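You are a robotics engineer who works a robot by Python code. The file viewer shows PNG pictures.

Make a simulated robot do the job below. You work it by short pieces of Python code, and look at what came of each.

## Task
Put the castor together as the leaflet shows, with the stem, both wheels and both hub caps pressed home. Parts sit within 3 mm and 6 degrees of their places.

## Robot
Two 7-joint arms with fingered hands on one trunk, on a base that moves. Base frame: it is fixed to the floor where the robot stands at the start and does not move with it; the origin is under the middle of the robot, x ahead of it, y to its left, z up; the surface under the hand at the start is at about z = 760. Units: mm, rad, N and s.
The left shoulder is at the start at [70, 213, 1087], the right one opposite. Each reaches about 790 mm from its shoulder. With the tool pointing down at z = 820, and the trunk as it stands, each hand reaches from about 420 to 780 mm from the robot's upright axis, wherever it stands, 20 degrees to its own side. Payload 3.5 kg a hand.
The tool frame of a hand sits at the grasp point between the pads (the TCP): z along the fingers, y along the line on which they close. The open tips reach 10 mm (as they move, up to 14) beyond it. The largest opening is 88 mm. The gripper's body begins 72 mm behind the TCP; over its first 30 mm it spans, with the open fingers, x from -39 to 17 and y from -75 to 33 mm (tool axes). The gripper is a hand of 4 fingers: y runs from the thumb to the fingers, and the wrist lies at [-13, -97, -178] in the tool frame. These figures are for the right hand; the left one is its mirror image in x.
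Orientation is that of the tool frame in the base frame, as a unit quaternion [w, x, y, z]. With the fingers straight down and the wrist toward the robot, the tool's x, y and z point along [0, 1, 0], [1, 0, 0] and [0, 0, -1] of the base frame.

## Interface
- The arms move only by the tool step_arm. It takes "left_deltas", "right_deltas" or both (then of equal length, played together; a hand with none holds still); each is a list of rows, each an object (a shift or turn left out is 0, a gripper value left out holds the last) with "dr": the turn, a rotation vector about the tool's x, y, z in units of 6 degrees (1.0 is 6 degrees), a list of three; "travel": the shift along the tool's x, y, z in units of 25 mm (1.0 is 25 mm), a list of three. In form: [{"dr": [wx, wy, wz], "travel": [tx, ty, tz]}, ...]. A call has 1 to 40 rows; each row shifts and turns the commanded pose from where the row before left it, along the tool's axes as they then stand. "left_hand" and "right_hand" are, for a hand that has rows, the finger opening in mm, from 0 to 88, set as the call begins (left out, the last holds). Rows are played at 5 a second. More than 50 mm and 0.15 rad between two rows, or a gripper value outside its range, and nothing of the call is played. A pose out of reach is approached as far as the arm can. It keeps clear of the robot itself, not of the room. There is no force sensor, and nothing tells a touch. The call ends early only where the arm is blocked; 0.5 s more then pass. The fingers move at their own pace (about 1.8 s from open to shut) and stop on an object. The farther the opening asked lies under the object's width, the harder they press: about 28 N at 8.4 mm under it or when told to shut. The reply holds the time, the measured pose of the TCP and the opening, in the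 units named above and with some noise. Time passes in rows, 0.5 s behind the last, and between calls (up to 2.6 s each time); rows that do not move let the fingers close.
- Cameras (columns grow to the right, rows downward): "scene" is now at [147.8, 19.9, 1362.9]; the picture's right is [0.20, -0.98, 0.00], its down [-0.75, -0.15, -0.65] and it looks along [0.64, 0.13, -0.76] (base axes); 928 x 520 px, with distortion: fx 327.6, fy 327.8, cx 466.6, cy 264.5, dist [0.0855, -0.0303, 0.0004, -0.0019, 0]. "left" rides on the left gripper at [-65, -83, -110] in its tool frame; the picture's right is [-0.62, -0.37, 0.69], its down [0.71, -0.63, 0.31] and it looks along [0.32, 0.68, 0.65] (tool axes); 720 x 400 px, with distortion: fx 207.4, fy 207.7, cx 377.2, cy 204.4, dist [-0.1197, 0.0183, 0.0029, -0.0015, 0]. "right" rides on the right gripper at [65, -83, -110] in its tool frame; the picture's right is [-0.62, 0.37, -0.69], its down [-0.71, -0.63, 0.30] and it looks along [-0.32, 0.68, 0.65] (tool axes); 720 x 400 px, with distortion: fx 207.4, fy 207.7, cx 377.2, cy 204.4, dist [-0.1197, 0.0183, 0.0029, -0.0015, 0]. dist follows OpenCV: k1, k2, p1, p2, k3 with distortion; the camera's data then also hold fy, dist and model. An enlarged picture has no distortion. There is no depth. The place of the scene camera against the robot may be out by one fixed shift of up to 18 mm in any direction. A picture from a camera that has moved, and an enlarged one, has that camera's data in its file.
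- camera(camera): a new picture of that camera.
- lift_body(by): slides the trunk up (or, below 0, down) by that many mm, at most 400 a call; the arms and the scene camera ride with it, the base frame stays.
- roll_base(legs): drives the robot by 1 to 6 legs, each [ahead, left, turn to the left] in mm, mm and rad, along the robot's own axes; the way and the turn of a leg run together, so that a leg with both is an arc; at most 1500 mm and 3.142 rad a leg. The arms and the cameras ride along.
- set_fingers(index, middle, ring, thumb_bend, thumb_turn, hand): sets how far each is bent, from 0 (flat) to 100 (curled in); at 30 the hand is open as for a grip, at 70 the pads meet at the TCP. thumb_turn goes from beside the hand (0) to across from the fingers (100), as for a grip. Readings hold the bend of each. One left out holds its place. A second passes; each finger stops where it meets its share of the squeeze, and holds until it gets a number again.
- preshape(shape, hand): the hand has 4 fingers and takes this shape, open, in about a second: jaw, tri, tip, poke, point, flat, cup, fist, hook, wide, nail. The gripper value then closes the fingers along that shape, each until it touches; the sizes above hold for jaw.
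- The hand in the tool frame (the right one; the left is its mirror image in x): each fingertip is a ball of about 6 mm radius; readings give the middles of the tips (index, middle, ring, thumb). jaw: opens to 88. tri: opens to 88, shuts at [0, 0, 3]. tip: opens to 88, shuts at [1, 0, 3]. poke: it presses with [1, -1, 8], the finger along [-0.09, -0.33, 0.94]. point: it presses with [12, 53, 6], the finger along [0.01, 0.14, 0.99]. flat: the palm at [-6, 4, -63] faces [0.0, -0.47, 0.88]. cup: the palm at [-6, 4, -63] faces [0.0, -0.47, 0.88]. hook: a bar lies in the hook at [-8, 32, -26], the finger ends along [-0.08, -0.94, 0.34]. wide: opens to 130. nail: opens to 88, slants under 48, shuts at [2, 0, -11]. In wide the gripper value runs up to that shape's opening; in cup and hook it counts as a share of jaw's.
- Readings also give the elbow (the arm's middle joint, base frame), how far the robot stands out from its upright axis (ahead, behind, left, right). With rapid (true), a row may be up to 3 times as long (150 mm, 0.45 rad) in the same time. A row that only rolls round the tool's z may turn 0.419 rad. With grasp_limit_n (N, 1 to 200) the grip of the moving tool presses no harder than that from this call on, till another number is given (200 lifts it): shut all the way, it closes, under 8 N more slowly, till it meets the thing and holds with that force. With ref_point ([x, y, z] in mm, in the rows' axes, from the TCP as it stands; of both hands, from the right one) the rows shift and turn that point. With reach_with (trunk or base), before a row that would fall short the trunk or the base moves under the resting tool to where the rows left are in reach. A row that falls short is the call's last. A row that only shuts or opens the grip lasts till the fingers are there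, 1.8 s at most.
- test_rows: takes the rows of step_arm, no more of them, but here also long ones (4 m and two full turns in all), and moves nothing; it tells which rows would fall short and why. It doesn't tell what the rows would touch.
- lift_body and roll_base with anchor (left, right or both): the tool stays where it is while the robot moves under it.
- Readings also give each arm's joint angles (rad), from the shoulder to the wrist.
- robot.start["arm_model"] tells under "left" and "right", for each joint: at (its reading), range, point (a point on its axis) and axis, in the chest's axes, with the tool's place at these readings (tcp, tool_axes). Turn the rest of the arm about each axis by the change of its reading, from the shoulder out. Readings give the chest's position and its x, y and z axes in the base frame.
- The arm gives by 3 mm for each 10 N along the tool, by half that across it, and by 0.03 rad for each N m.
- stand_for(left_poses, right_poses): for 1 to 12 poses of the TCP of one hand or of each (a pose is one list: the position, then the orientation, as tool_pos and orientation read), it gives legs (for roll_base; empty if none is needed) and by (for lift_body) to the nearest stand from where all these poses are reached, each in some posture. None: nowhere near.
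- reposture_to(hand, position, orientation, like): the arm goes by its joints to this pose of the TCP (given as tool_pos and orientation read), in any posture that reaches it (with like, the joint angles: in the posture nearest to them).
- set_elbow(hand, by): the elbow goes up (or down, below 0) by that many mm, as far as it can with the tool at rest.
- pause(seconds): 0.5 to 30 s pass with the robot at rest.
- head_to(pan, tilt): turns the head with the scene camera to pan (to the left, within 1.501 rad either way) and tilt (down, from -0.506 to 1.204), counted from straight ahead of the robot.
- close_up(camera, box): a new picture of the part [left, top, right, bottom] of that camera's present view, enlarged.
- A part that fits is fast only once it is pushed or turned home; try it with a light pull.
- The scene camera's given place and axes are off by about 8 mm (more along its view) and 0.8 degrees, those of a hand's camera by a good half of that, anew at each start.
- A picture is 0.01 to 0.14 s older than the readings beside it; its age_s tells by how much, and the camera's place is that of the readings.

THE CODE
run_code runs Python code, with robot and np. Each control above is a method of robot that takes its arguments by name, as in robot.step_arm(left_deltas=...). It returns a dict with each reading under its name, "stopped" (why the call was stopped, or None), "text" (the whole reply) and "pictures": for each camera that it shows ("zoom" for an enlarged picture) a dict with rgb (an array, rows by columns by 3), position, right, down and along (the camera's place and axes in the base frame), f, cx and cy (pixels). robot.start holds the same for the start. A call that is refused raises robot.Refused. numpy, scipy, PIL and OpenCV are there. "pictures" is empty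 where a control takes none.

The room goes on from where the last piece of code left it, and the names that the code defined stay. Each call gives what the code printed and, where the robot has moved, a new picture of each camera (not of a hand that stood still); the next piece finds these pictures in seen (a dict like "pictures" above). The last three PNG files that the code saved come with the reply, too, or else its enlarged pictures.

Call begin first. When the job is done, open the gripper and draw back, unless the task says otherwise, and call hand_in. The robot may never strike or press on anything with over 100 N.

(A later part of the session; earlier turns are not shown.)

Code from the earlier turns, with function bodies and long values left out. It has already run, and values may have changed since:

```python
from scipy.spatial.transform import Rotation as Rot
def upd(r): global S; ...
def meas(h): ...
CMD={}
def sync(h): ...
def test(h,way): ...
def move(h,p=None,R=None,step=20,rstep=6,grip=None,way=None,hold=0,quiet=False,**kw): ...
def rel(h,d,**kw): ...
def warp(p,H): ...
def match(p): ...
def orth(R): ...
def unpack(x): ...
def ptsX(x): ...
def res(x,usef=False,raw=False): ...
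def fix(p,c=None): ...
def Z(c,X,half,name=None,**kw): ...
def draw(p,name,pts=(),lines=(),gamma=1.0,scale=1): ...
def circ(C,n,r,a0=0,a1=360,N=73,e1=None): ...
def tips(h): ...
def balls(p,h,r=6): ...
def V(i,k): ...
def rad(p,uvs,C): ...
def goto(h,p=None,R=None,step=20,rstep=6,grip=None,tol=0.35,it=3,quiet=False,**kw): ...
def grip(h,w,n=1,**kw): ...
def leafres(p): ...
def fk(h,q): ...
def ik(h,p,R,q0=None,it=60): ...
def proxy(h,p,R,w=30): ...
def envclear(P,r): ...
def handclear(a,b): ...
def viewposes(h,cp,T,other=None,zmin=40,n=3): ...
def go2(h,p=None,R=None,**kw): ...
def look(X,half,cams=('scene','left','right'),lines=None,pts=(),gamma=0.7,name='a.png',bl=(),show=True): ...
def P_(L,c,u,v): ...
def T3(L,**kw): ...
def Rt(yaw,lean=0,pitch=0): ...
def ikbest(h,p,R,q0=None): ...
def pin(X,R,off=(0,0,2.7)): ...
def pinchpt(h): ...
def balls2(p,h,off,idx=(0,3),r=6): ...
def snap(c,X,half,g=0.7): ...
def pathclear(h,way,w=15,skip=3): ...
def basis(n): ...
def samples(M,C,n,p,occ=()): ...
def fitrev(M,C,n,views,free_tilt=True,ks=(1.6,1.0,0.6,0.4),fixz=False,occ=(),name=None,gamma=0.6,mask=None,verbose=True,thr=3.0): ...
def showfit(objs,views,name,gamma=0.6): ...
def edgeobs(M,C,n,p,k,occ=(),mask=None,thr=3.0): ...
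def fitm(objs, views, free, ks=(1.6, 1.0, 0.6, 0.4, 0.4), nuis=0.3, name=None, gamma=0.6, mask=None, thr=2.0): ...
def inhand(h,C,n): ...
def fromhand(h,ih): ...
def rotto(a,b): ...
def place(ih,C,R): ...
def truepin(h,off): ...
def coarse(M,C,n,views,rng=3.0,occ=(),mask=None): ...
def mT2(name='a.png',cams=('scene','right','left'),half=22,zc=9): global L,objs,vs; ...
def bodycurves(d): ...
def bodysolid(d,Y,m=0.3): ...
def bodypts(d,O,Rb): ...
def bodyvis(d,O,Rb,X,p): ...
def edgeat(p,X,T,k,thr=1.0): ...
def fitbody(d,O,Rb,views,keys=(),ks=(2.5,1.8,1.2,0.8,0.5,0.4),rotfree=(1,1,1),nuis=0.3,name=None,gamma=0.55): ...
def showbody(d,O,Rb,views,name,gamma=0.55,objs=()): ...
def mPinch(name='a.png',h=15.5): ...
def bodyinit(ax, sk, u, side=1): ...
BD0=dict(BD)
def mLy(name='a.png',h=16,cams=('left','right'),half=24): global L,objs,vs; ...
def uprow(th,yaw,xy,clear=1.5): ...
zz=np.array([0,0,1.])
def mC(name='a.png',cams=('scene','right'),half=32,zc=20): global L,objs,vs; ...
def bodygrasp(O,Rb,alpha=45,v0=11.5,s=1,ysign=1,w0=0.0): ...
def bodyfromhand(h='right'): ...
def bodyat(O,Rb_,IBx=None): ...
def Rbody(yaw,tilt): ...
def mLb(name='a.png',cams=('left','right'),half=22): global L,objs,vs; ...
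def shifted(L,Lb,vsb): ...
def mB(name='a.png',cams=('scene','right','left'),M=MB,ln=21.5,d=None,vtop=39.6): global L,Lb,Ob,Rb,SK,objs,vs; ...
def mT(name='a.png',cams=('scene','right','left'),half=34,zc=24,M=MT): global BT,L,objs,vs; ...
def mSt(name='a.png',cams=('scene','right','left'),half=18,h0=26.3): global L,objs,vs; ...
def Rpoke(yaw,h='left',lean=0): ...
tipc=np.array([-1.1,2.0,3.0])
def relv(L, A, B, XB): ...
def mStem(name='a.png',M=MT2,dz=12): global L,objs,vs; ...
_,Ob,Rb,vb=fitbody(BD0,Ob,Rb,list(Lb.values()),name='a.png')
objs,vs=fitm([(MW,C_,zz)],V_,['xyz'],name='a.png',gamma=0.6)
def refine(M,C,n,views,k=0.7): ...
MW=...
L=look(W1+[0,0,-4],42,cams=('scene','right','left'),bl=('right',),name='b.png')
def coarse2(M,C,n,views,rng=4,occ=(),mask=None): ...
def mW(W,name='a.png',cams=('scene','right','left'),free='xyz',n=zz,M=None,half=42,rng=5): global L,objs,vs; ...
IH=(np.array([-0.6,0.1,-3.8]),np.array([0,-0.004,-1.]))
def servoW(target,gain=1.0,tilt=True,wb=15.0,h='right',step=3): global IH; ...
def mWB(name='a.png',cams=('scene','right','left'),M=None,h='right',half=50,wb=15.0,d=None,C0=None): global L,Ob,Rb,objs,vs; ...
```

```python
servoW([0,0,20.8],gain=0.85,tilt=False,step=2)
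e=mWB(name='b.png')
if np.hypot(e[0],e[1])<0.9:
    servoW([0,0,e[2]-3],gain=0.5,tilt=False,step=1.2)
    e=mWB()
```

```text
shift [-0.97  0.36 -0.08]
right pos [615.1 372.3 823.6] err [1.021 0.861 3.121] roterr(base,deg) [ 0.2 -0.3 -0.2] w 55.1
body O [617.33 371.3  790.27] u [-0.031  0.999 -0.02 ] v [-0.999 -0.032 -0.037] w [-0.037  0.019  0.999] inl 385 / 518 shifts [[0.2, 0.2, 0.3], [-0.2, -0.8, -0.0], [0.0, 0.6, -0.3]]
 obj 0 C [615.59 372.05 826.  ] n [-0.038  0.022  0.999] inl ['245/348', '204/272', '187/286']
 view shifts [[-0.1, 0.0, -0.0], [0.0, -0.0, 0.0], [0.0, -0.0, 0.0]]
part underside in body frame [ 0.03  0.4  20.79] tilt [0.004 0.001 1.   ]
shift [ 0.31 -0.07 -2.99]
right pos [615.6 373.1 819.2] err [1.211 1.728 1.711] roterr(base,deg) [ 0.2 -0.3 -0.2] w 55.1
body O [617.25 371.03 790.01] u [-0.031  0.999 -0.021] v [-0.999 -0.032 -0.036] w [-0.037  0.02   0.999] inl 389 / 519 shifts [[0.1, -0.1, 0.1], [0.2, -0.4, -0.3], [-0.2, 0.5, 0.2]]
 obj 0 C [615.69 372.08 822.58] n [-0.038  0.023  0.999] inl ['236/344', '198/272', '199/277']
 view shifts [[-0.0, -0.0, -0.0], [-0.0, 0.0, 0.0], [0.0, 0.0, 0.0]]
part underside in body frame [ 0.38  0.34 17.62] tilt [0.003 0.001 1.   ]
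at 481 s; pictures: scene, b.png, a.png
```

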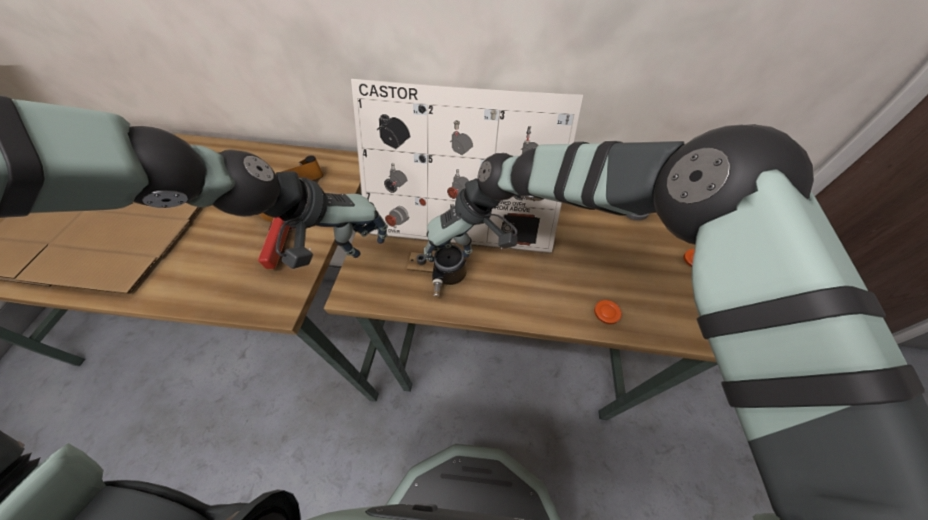

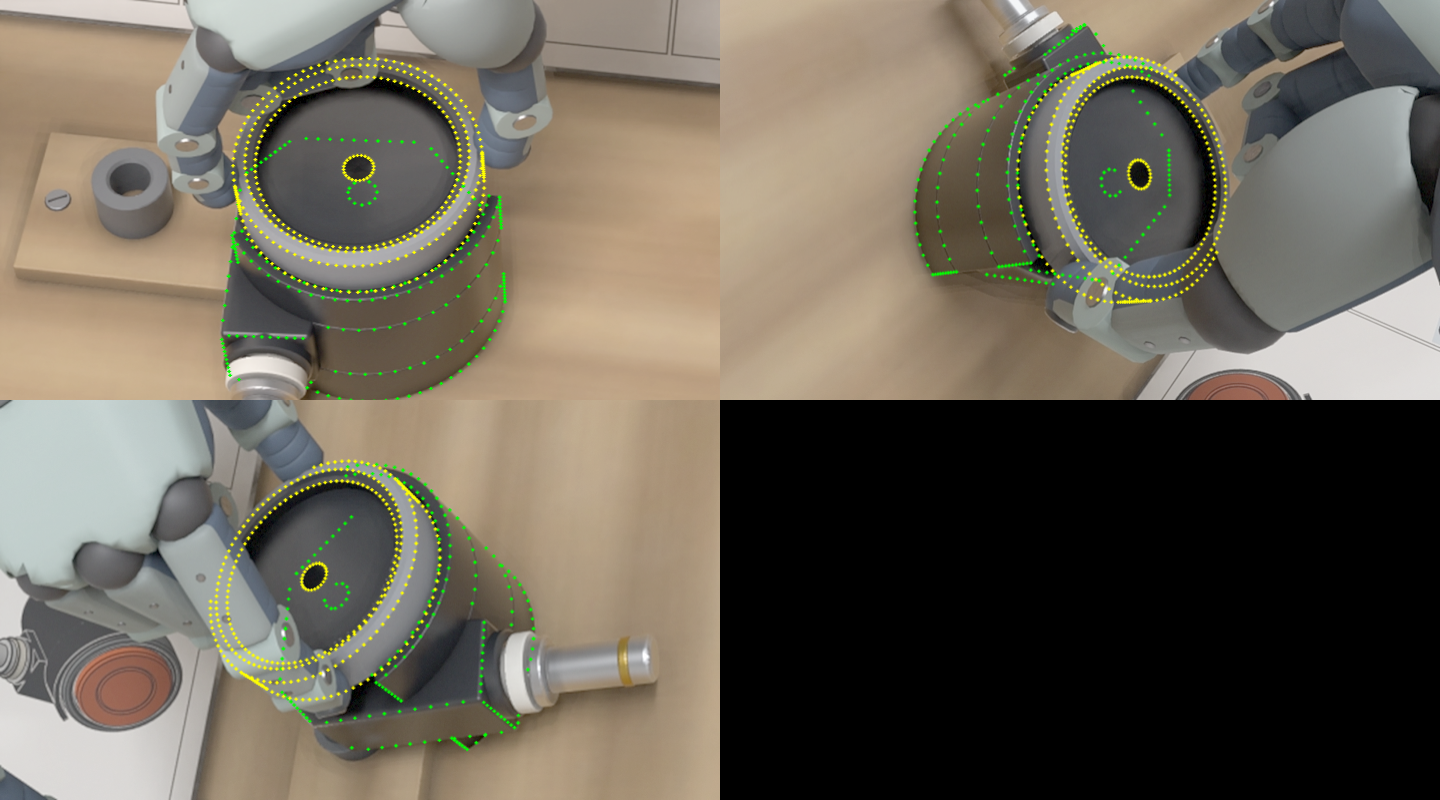

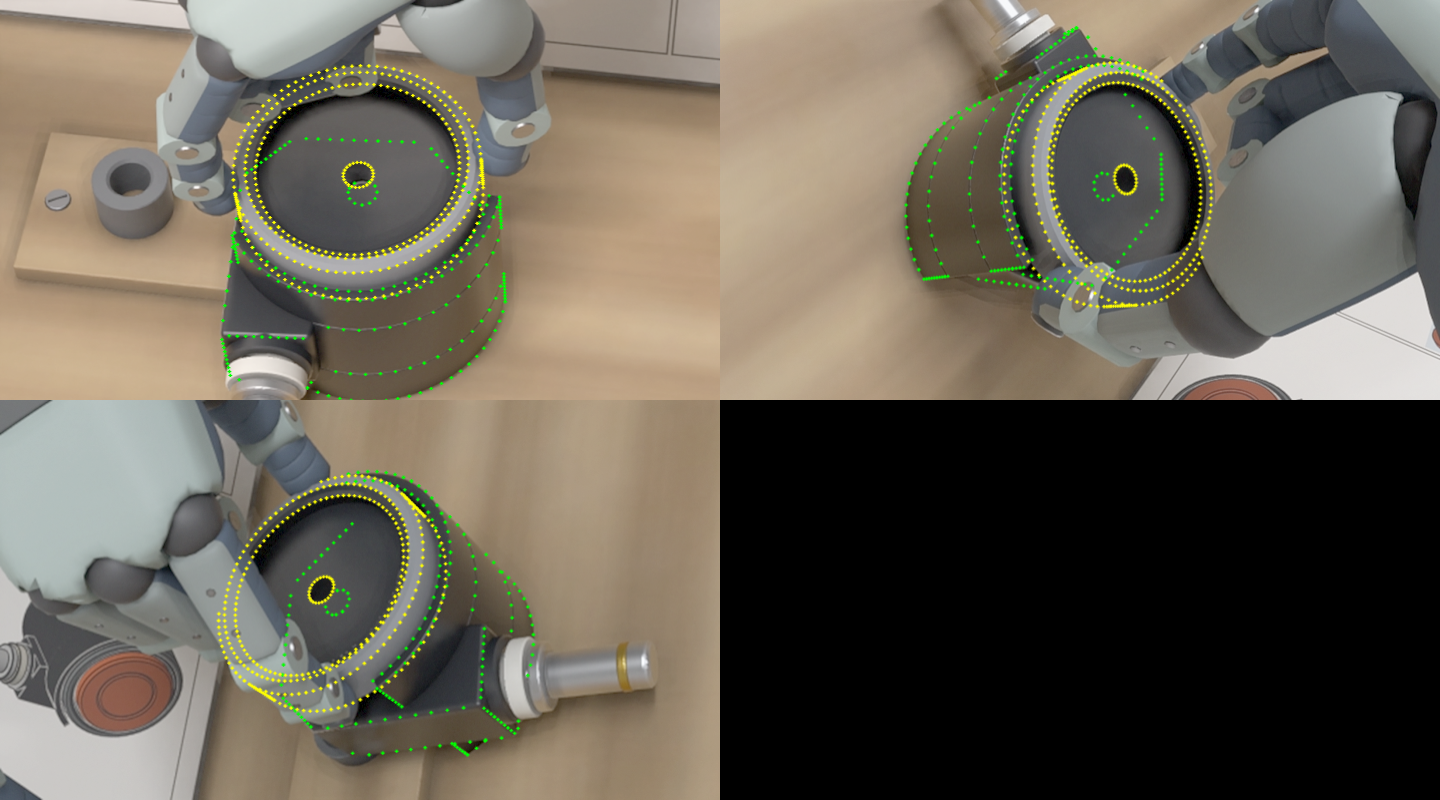

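```python
servoW([0,0,13.5],gain=0.6,tilt=False,step=1.2)
e=mWB(name='b.png')
servoW([0,0,11.0],gain=0.5,tilt=False,step=1.2)
e=mWB()
```

```text
shift [ 0.36 -0.3  -4.1 ]
right pos [615.3 370.5 815.5] err [ 0.552 -0.57   2.111] roterr(base,deg) [ 0.31 -0.28 -0.2 ] w 55.4
body O [618.1  370.92 789.57] u [-0.031  0.999 -0.02 ] v [-0.999 -0.032 -0.035] w [-0.036  0.019  0.999] inl 395 / 538 shifts [[-0.0, 0.3, 0.1], [0.3, -0.4, -0.2], [-0.3, 0.2, 0.1]]
 obj 0 C [616.86 371.23 818.59] n [-0.044  0.02   0.999] inl ['236/332', '178/249', '197/267']
 view shifts [[-0.0, -0.0, -0.0], [0.0, 0.0, 0.0], [0.0, 0.0, -0.0]]
part underside in body frame [-0.26  0.08 14.04] tilt [0.002 0.008 1.   ]
shift [ 0.15  0.07 -3.04]
right pos [617.1 371.8 811.5] err [2.205 0.657 1.151] roterr(base,deg) [ 0.2 -0.3 -0.2] w 55.4
body O [618.38 371.71 788.31] u [-0.017  0.999 -0.028] v [-1.    -0.018 -0.026] w [-0.026  0.027  0.999] inl 369 / 544 shifts [[-0.2, -0.3, 0.1], [-0.0, -1.5, 0.2], [0.2, 1.8, -0.3]]
 obj 0 C [617.62 372.68 814.25] n [-0.023  0.019  1.   ] inl ['227/320', '90/229', '196/263']
 view shifts [[-0.0, 0.0, 0.0], [-0.0, -0.0, -0.0], [0.0, -0.0, 0.0]]
part underside in body frame [ 0.39  0.11 10.97] tilt [-0.008 -0.003  1.   ]
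at 483 s; pictures: scene, right, b.png, a.png
```

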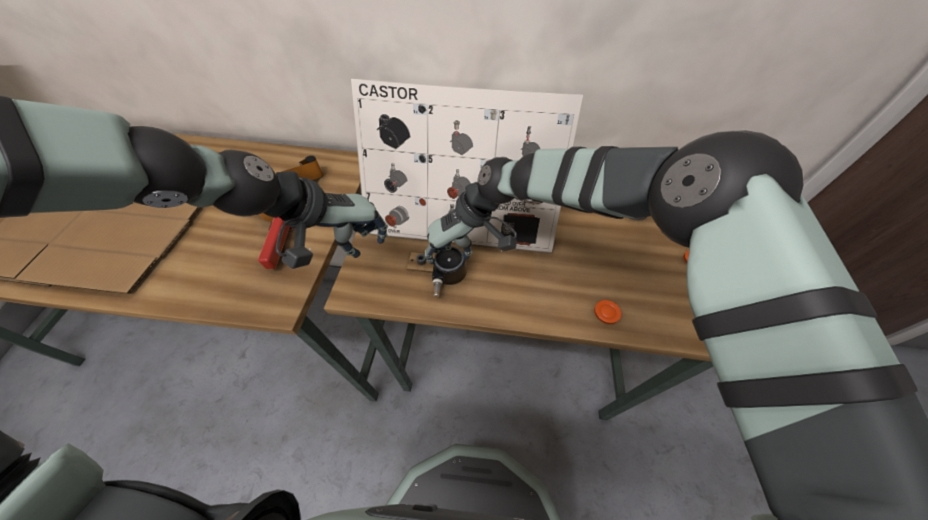

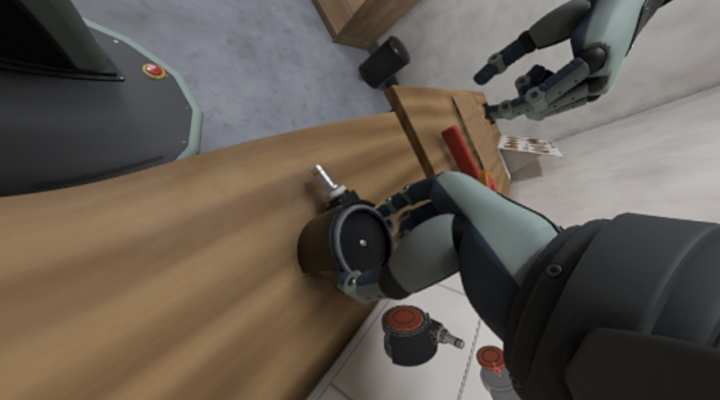

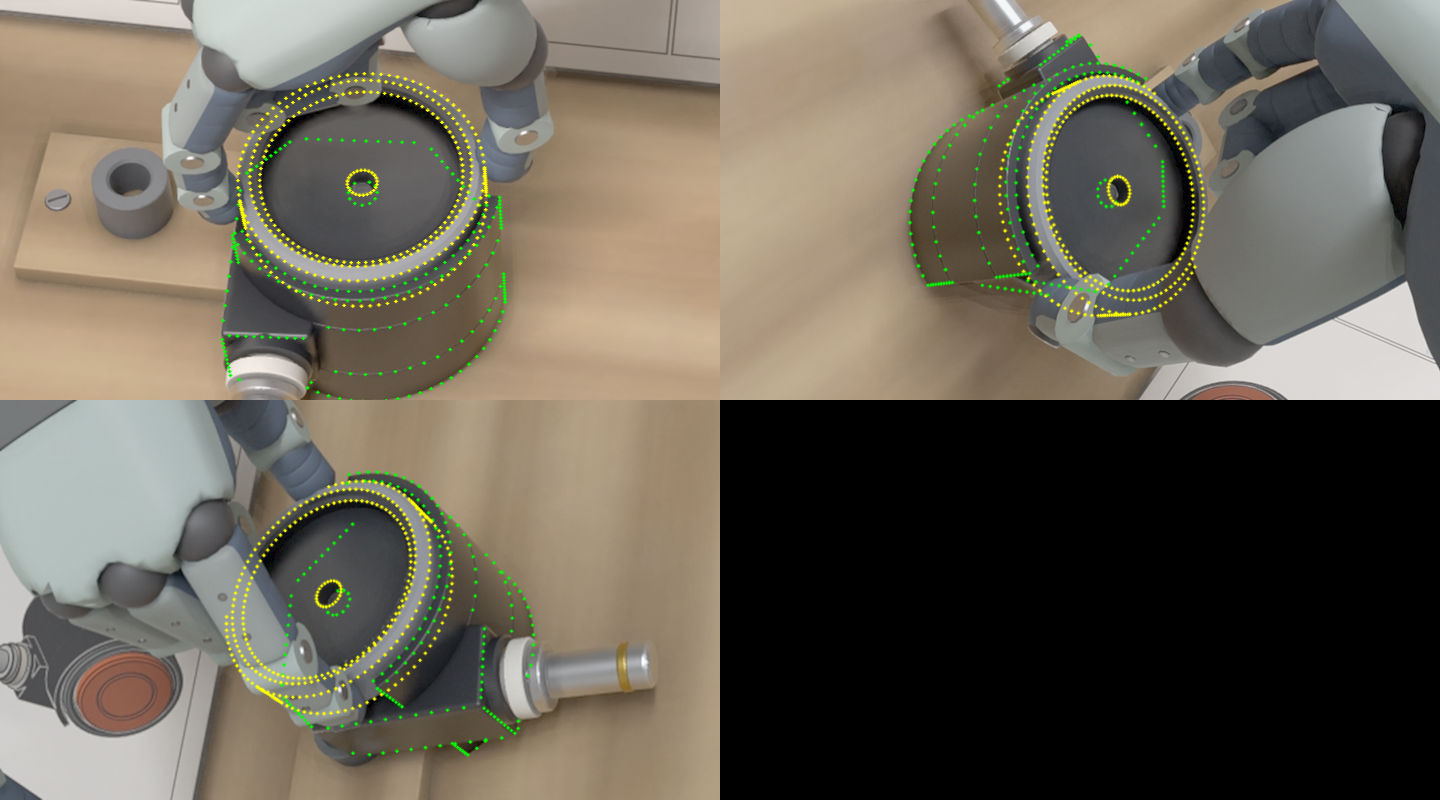

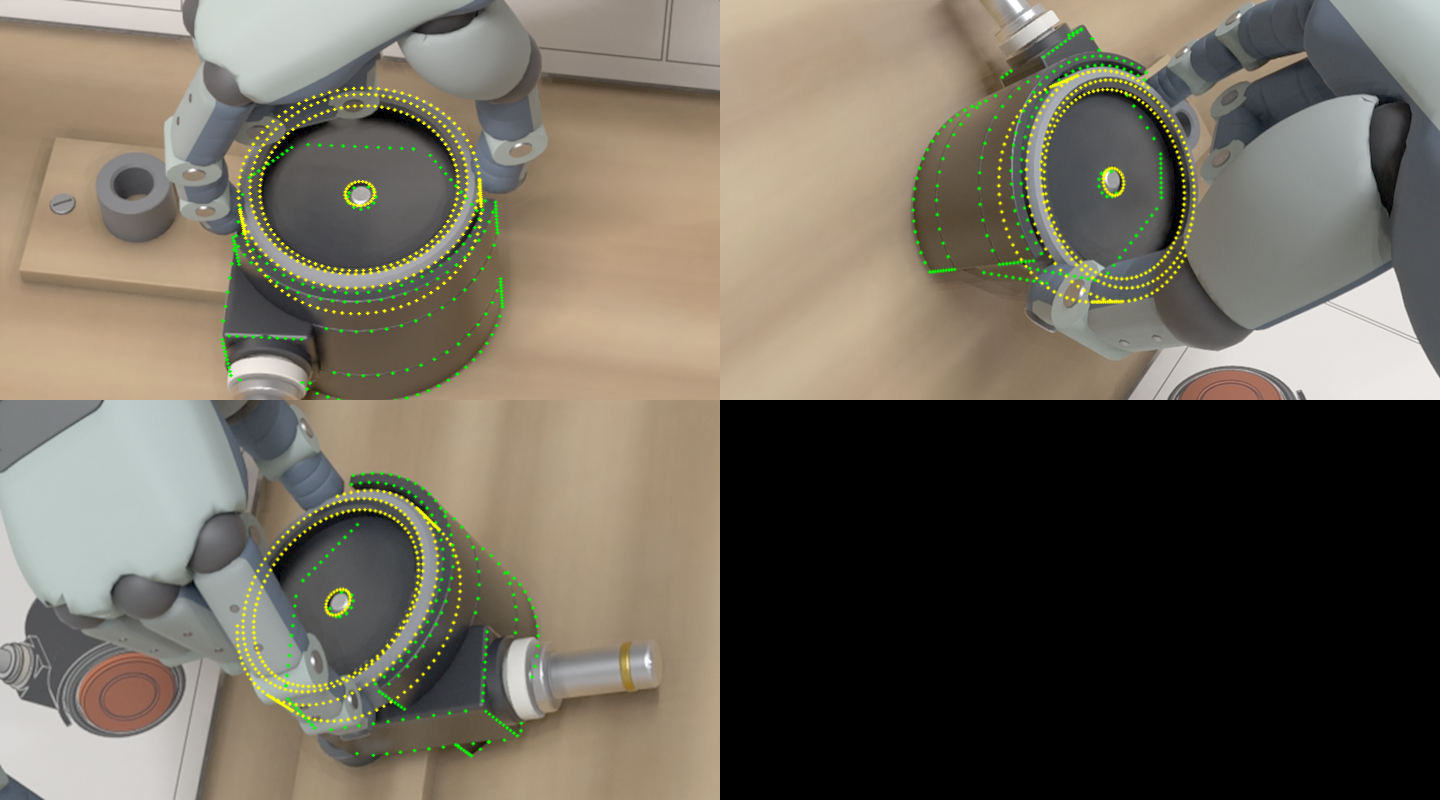

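```python
grip('right',64,3);grip('right',72,2)
rel('right',[0,0,35],step=8)
way=[(np.array([605,300,870.]),None),(np.array([600,235,850.]),Rt(80))]
print(pathclear('right',way,72),test('right',way)[:50])
move('right',way=way,step=20)
upd(robot.preshape(shape='poke',hand='left'))
WC=Ob+Rb[:,2]*25.9
e=mWB(C0=(WC,Rb[:,2]))
PT=Ob+Rb@np.array([-1.5,7.5,20.8])
RP=Rpoke(-70)
pp=PT+[0,0,6+15]-RP@tipc
pr,Rr=meas('right');print(handclear(proxy('left',pp,RP,0),proxy('right',pr,Rr,72)))
sync('left')
way=[(pp+[-10,30,45],RP),(pp,RP)]
print(pathclear('left',way,0),test('left',way)[:50])
```

```text
right w 65.1 [[0.3, 37.9, 3.6], [-7.7, -2.3, -40.8], [-21.2, -6.2, -47.3], [0.4, -37.9, 1.4]] [40.0, 94.0, 96.0, 40.0, 100.0]
right w 72.4 [[0.3, 42.2, 4.0], [-8.0, -3.0, -40.3], [-21.2, -6.2, -47.3], [0.3, -42.1, 2.2]] [36.0, 93.0, 95.0, 38.0, 100.0]
right pos [617.1 370.5 846.9] err [ 2.205 -0.643  1.551] roterr(base,deg) [ 0.2 -0.3 -0.2] w 72.4
[[95.0, 97.0], [102.0, 97.0]] every row is in reach
right fingertips at the last
right pos [601.1 234.2 853.5] err [ 1.1 -0.8  3.5] roterr(base,deg) [ 0.35  0.08 -0.21] w 72.4
body O [618.18 370.9  789.84] u [-0.024  0.999 -0.025] v [-0.999 -0.025 -0.033] w [-0.034  0.024  0.999] inl 391 / 542 shifts [[-0.0, 0.0, 0.4], [0.0, -0.2, -0.2], [0.0, 0.1, -0.2]]
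 obj 0 C [616.99 371.68 815.44] n [-0.023  0.011  1.   ] inl ['273/336', '195/302', '222/323']
 view shifts [[-0.0, 0.0, -0.0], [0.0, -0.0, 0.0], [0.0, 0.0, 0.0]]
part underside in body frame [ 0.37  0.48 10.63] tilt [-0.013 -0.011  1.   ]
55.89518232743356
[[124.0, 122.0], [79.0, 89.0]] every row is in reach
left fingertips at the last
at 490 s; pictures: scene, right, left, a.png
```

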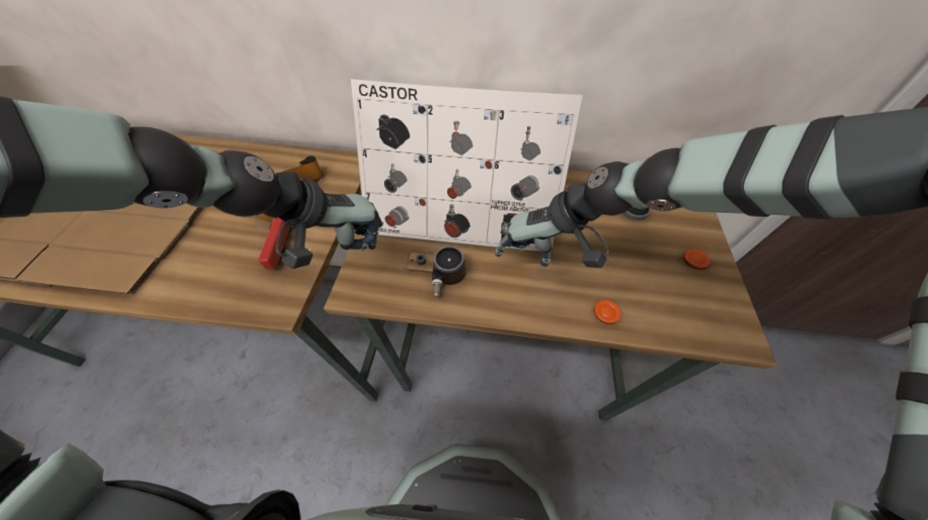

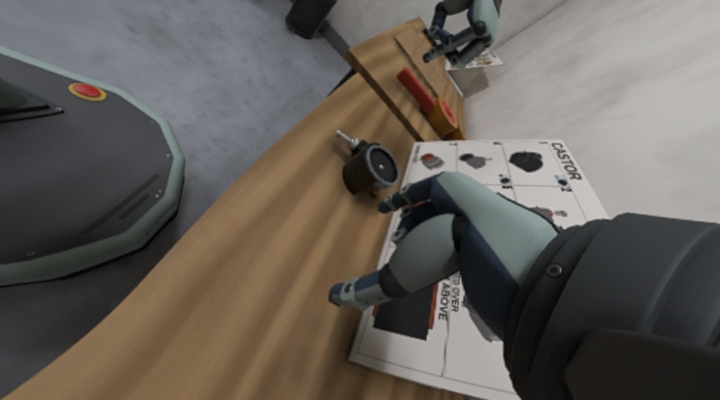

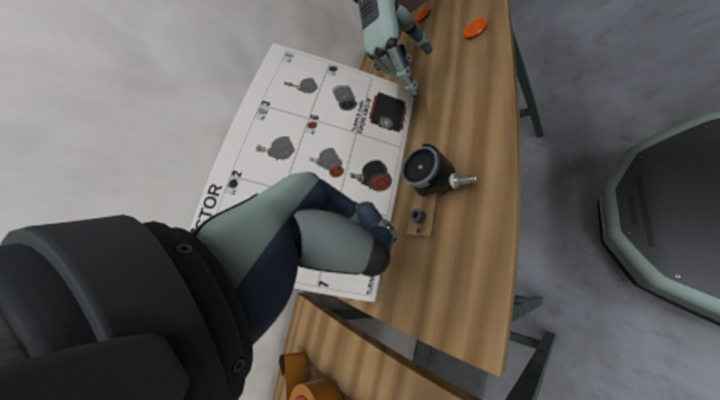

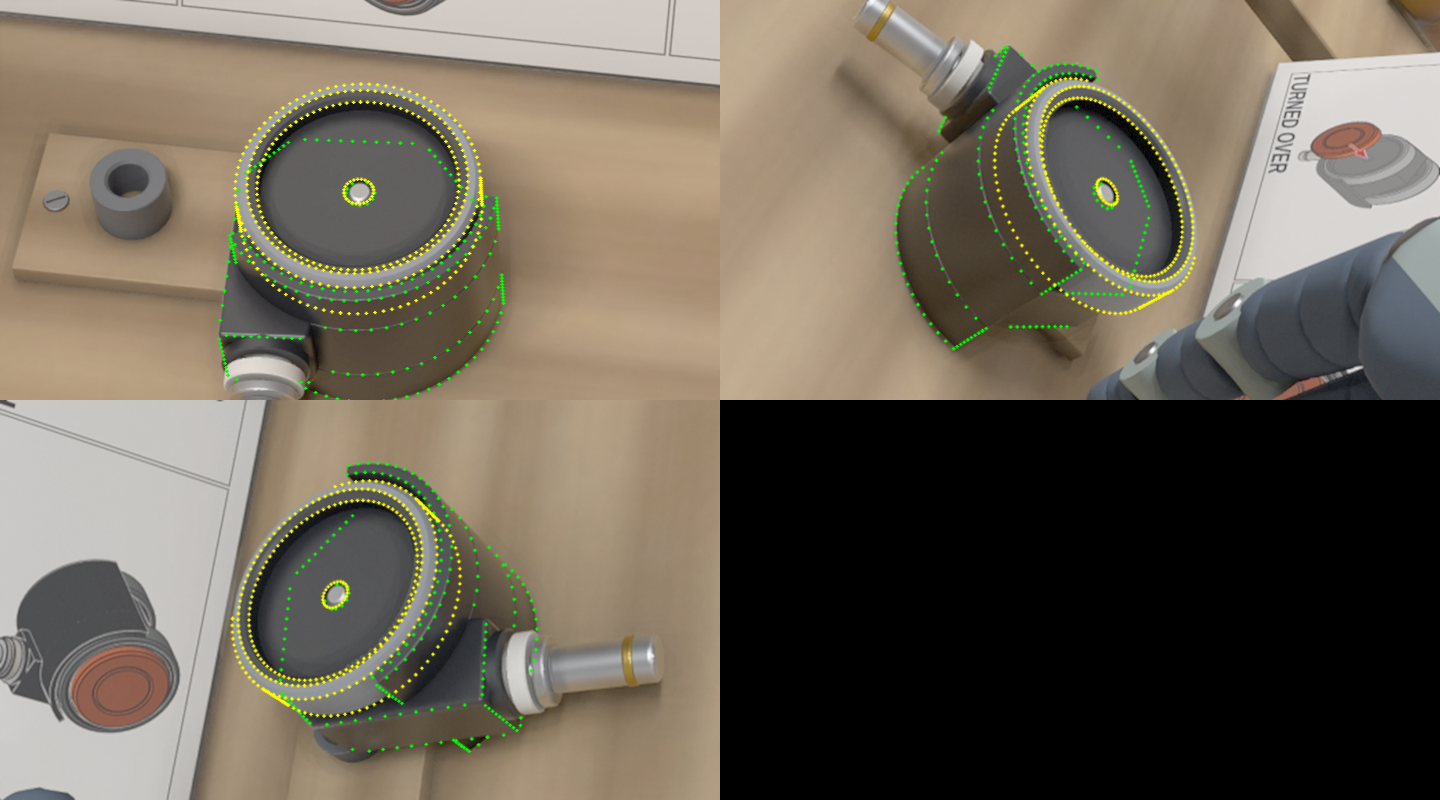

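```python
PT=Ob+Rb@np.array([2.8,7.0,20.6])
pp=PT+[0,0,6+9]-RP@tipc
way=[(pp+[-10,30,50],RP),(pp+[0,0,12],RP),(pp,RP)]
move('left',way=way,step=14,hold=2,grasp_limit_n=200)
print(tips('left')[0]-PT)
L=look(PT+[0,0,4],32,pts=[PT,Ob+Rb[:,2]*20.6])
```

```text
left pos [609.6 375.2 826.5] err [-1.098 -1.965 -0.682] roterr(base,deg) [ 0.01 -0.08  0.13] w 0.1
[-2.181 -0.178 13.847]
at 493 s; pictures: scene, left, a.png
```

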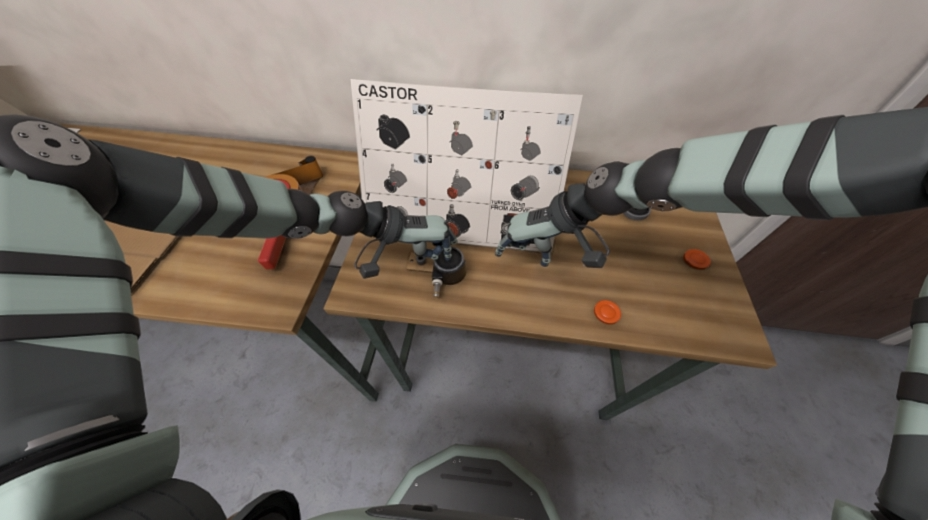

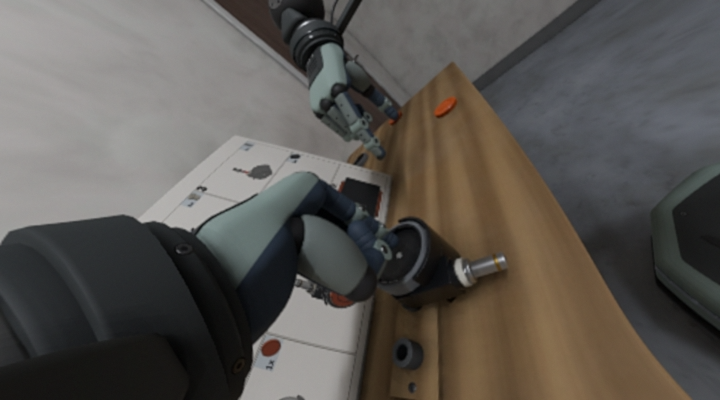

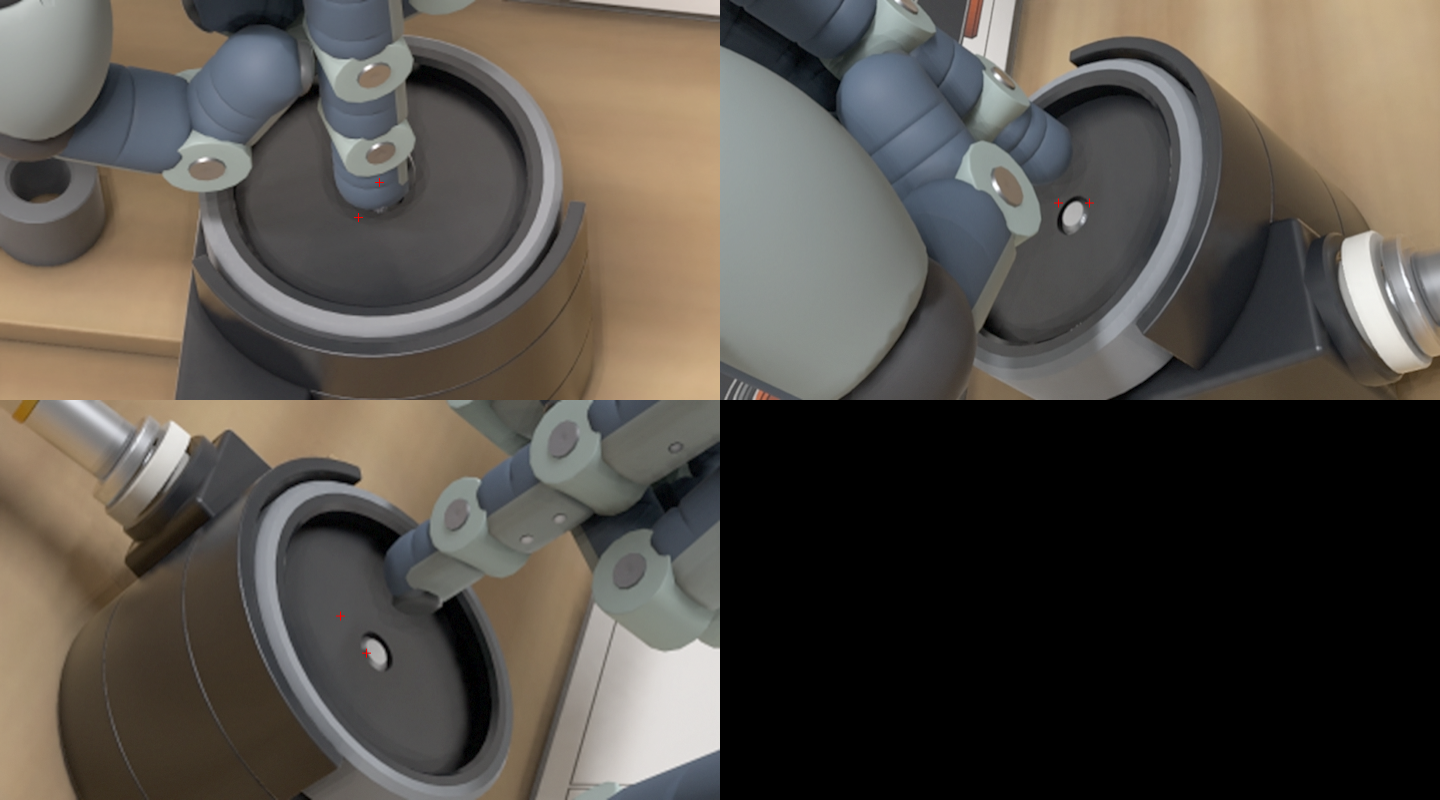

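```python
d_=relv(L,dict(scene=(371,175),left=(1038,146),right=(418,568)),dict(scene=(380,186),left=(1073,216),right=(376,654)),Ob+Rb[:,2]*20.6);print(d_)
want=Rb@np.array([2.8,7.0,0])
c=np.r_[(want-d_)[:2]*0.8,-(d_[2]-6)+2];print(c)
rel('left',c,step=4,hold=1)
z0=CMD['left'][0][2]-2
rel('left',[0,0.3,-2-5],step=1.5,hold=1)
L=look(PT+[0,0,-6],42)
```

```text
[-9.46  -0.448 18.095]
[  1.919   2.458 -10.095]
left pos [613.2 379.5 816.2] err [ 0.583 -0.123 -0.887] roterr(base,deg) [ 0.01 -0.08  0.13] w 0.1
left pos [611.6 379.2 813.3] err [-1.017 -0.723  3.213] roterr(base,deg) [-0.18 -0.38 -0.05] w 0.1
at 495 s; pictures: scene, left, a.png
```

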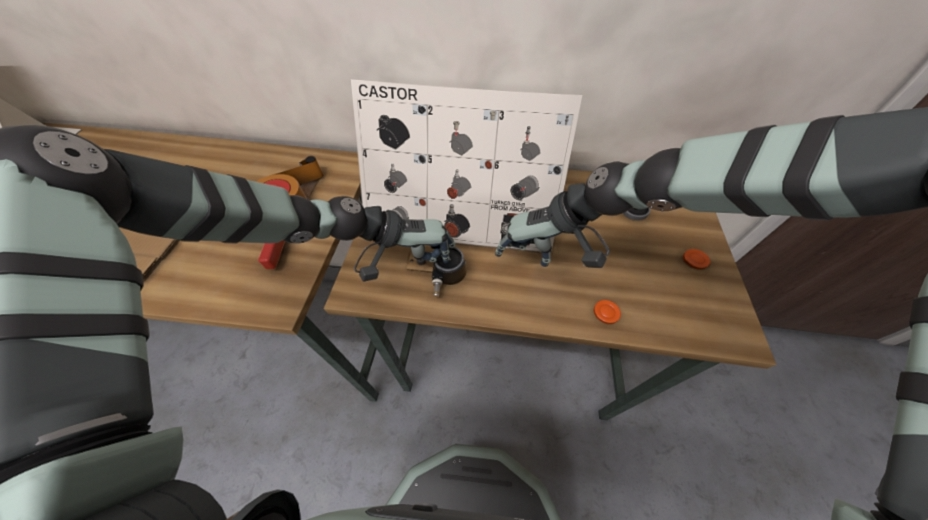

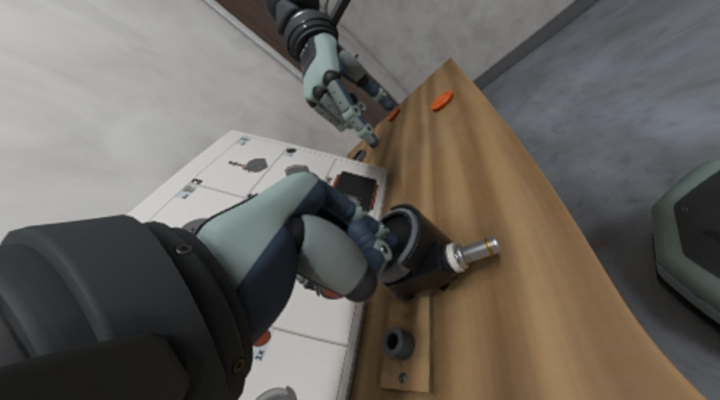

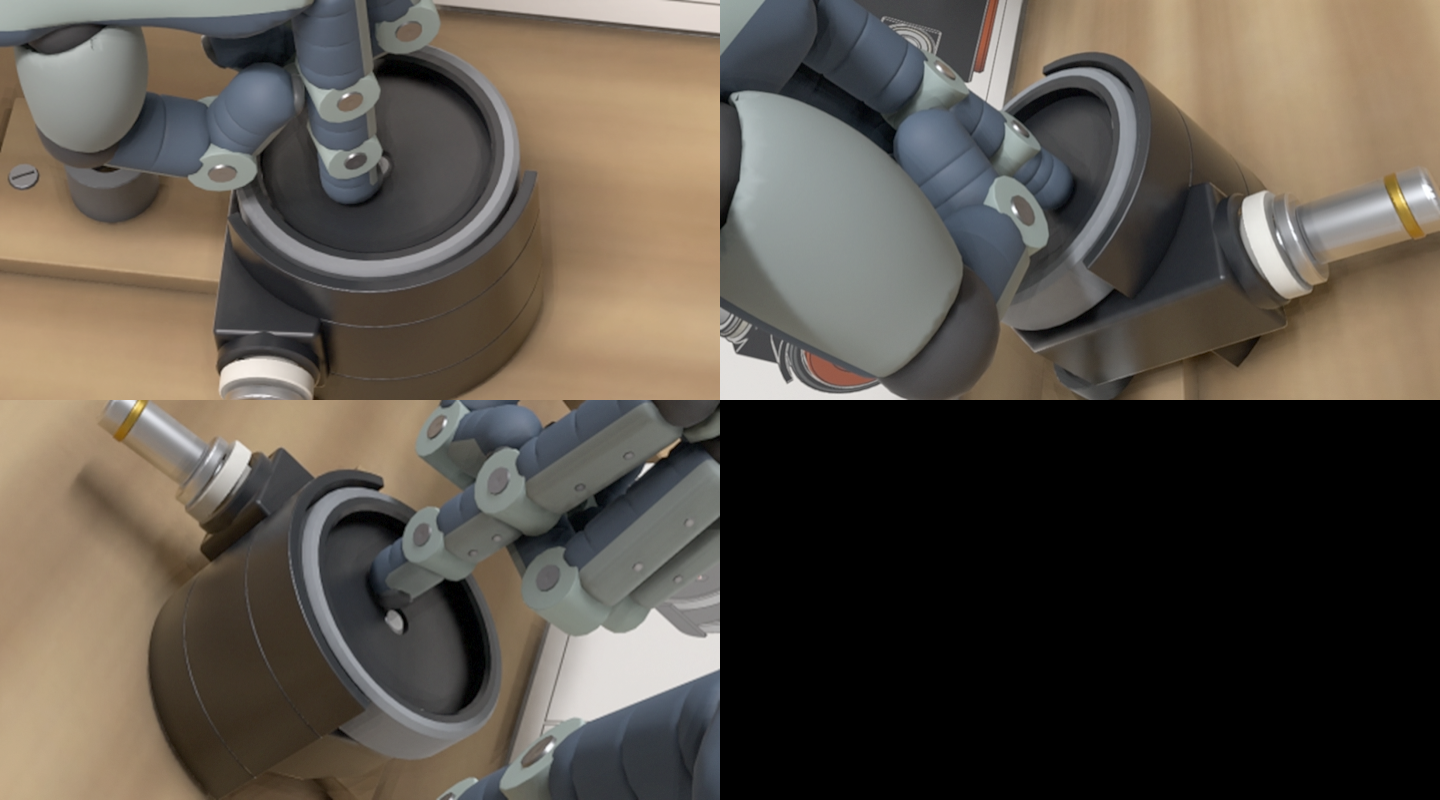

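```python
rel('left',[-0.5,1.2,-7],step=1.5,hold=2)
L=look(PT+[0,0,-6],42,name='b.png')
rel('left',[0.5,-1.4,12],step=3)
rel('left',[-5,10,30],step=10)
e=mWB(C0=(Ob+Rb[:,2]*25.7,Rb[:,2]))
```

```text
left pos [612.  379.1 813. ] err [-0.117 -2.023  9.913] roterr(base,deg) [-0.72 -0.72 -0.1 ] w 0.1
left pos [612.  379.5 815.5] err [-0.617 -0.223  0.413] roterr(base,deg) [ 0.03 -0.19  0.14] w 0.1
left pos [606.7 389.8 844.8] err [-0.917  0.077 -0.287] roterr(base,deg) [ 0.03 -0.28  0.3 ] w 0.1
body O [618.65 370.48 788.34] u [-0.029  0.999 -0.022] v [-0.999 -0.03  -0.024] w [-0.024  0.021  0.999] inl 377 / 538 shifts [[0.1, 0.2, 0.2], [-0.2, -0.4, -0.5], [0.1, 0.2, 0.3]]
 obj 0 C [617.65 370.98 814.  ] n [-0.037  0.016  0.999] inl ['258/328', '170/304', '146/299']
 view shifts [[0.0, -0.0, 0.0], [0.0, 0.0, 0.0], [-0.0, -0.0, -0.0]]
part underside in body frame [ 0.03  0.19 10.68] tilt [-0.005  0.013  1.   ]
at 500 s; pictures: scene, left, b.png, a.png
```

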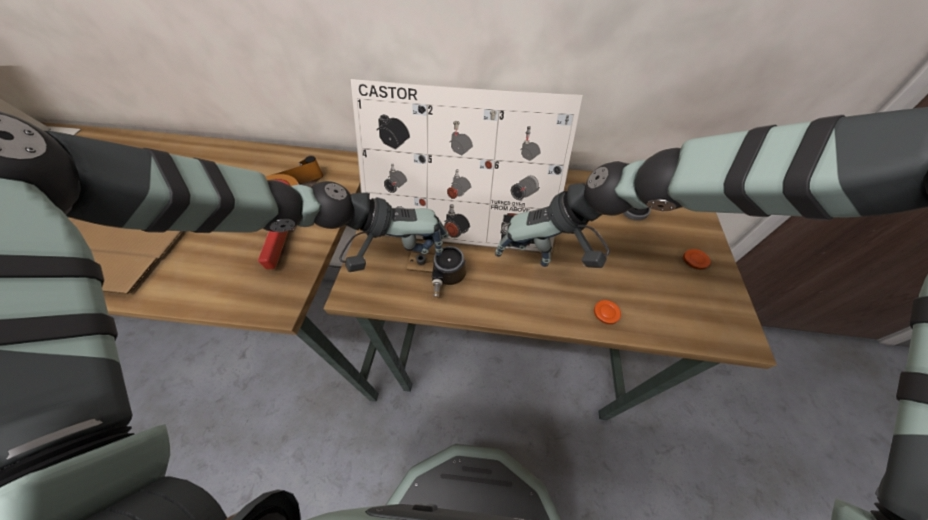

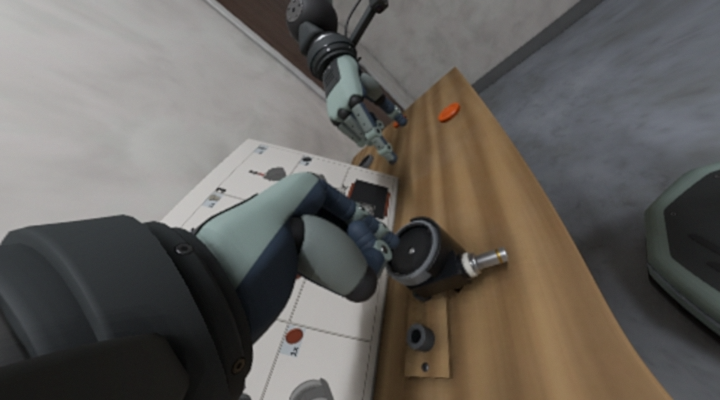

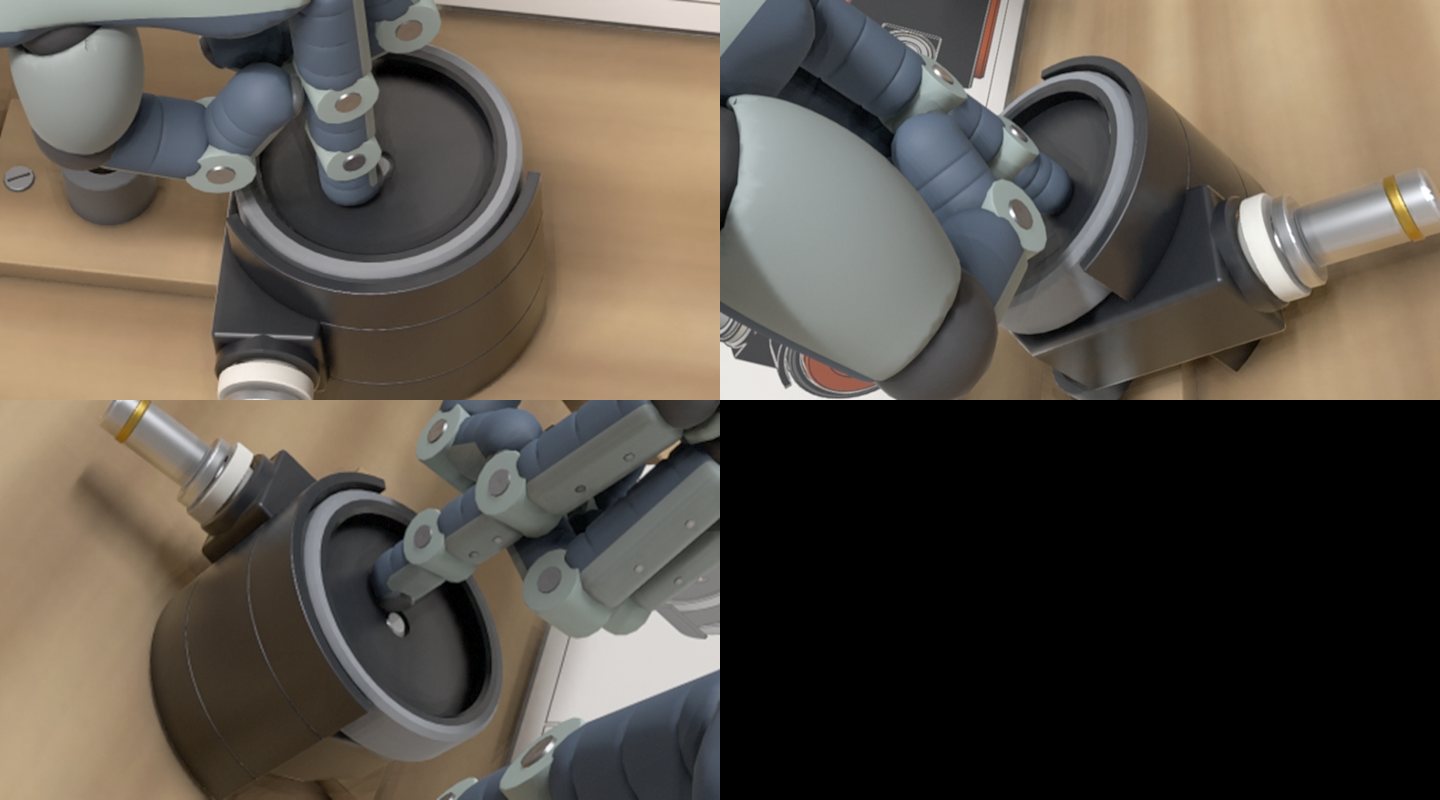

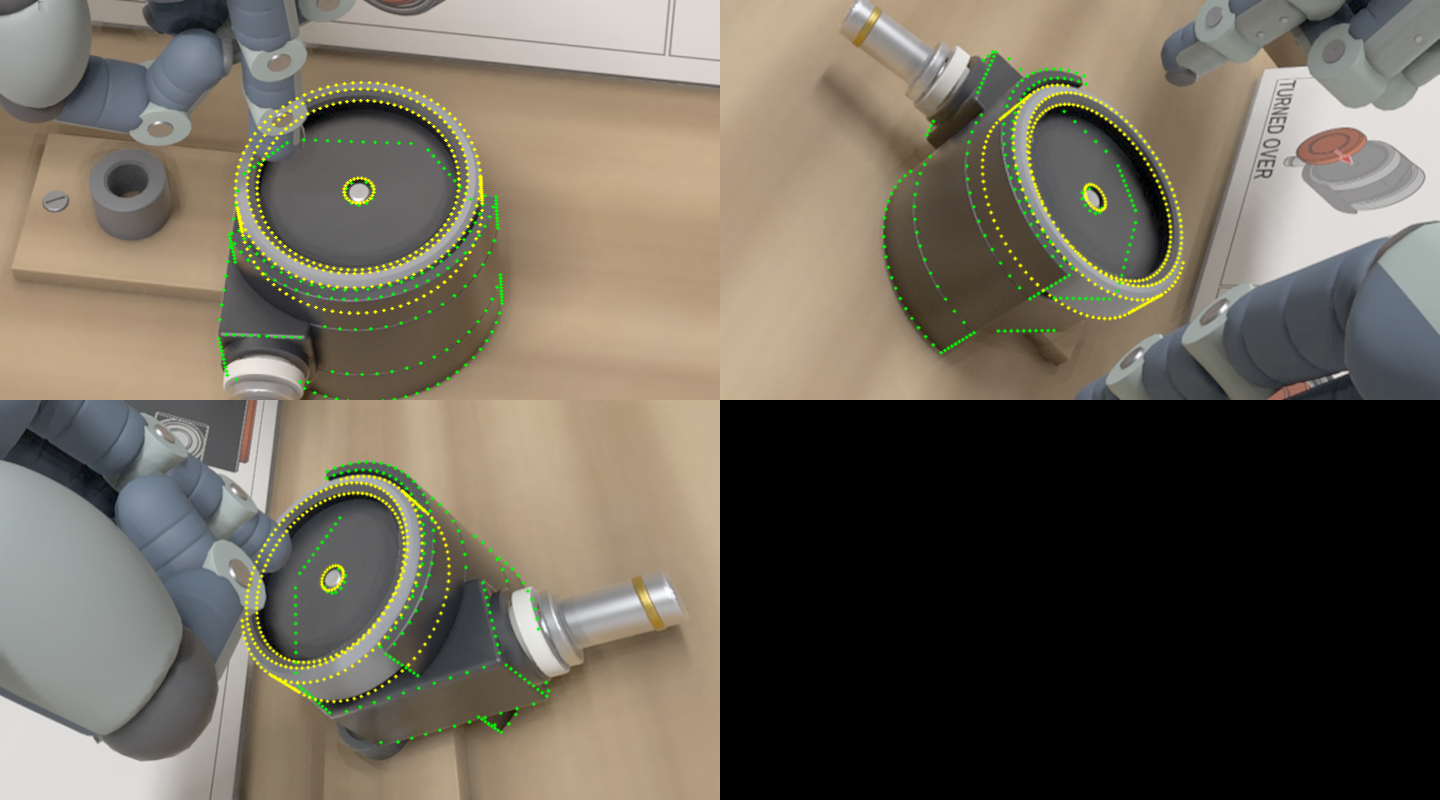

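```python
RLO=Rt(-50,0,15)
way=[(np.array([585,450,880.]),None),(np.array([570,505,895.]),RLO)]
print(pathclear('left',way,0),test('left',way)[:50])
move('left',way=way,step=20)
IHw=(np.array([-0.3,0.1,-2.5]),np.array([0,0,-1.]))
RWP2=rotto(zz,Rb[:,2])@Rt(104)
pw=place(IHw,Ob+Rb[:,2]*25.7,RWP2)
sync('right')
way=[(np.array([605,310,865.]),Rt(98)),(pw+[0,0,35],RWP2),(pw+[0,0,14],RWP2)]
print(pathclear('right',way,72),test('right',way)[:50])
move('right',way=way,step=16,hold=1,grip=72)
e=mWB(C0=(Ob+Rb[:,2]*25.7,Rb[:,2]))
t=tips('right');print(((t-Ob)@Rb).round(1))
L=look(Ob+[0,0,25],50,bl=('right',),name='b.png')
```

```text
[[90.0, 98.0], [125.0, 138.0]] every row is in reach
left fingertips at the last 
left pos [569.6 505.2 894.5] err [-0.4  0.2 -0.5] roterr(base,deg) [-0.26 -0.11  0.22] w 0.1
[[105.0, 98.0], [97.0, 94.0], [76.0, 84.0]] every row is in reach
right fingertips at the last
right pos [617.2 372.6 825.7] err [-0.62   1.791  0.179] roterr(base,deg) [-0.07 -0.28 -0.09] w 72.4
body O [616.99 371.43 789.63] u [-0.029  1.    -0.006] v [-0.999 -0.029 -0.019] w [-0.019  0.005  1.   ] inl 354 / 548 shifts [[0.4, 0.0, -0.1], [-0.0, -0.5, -0.5], [-0.3, 0.5, 0.6]]
 obj 0 C [615.43 371.98 815.63] n [-0.028  0.013  1.   ] inl ['251/340', '124/271', '162/274']
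 view shifts [[0.0, -0.0, 0.0], [0.0, 0.0, 0.0], [-0.0, -0.0, -0.0]]
part underside in body frame [ 0.32  0.93 11.03] tilt [0.008 0.009 1.   ]
[[ 42.    8.3  31.3]
 [  0.4  -9.   76.5]
 [  0.2 -22.5  83.6]
 [-40.3  -9.6  34.7]]
at 505 s; pictures: scene, right, left, a.png, b.png
```

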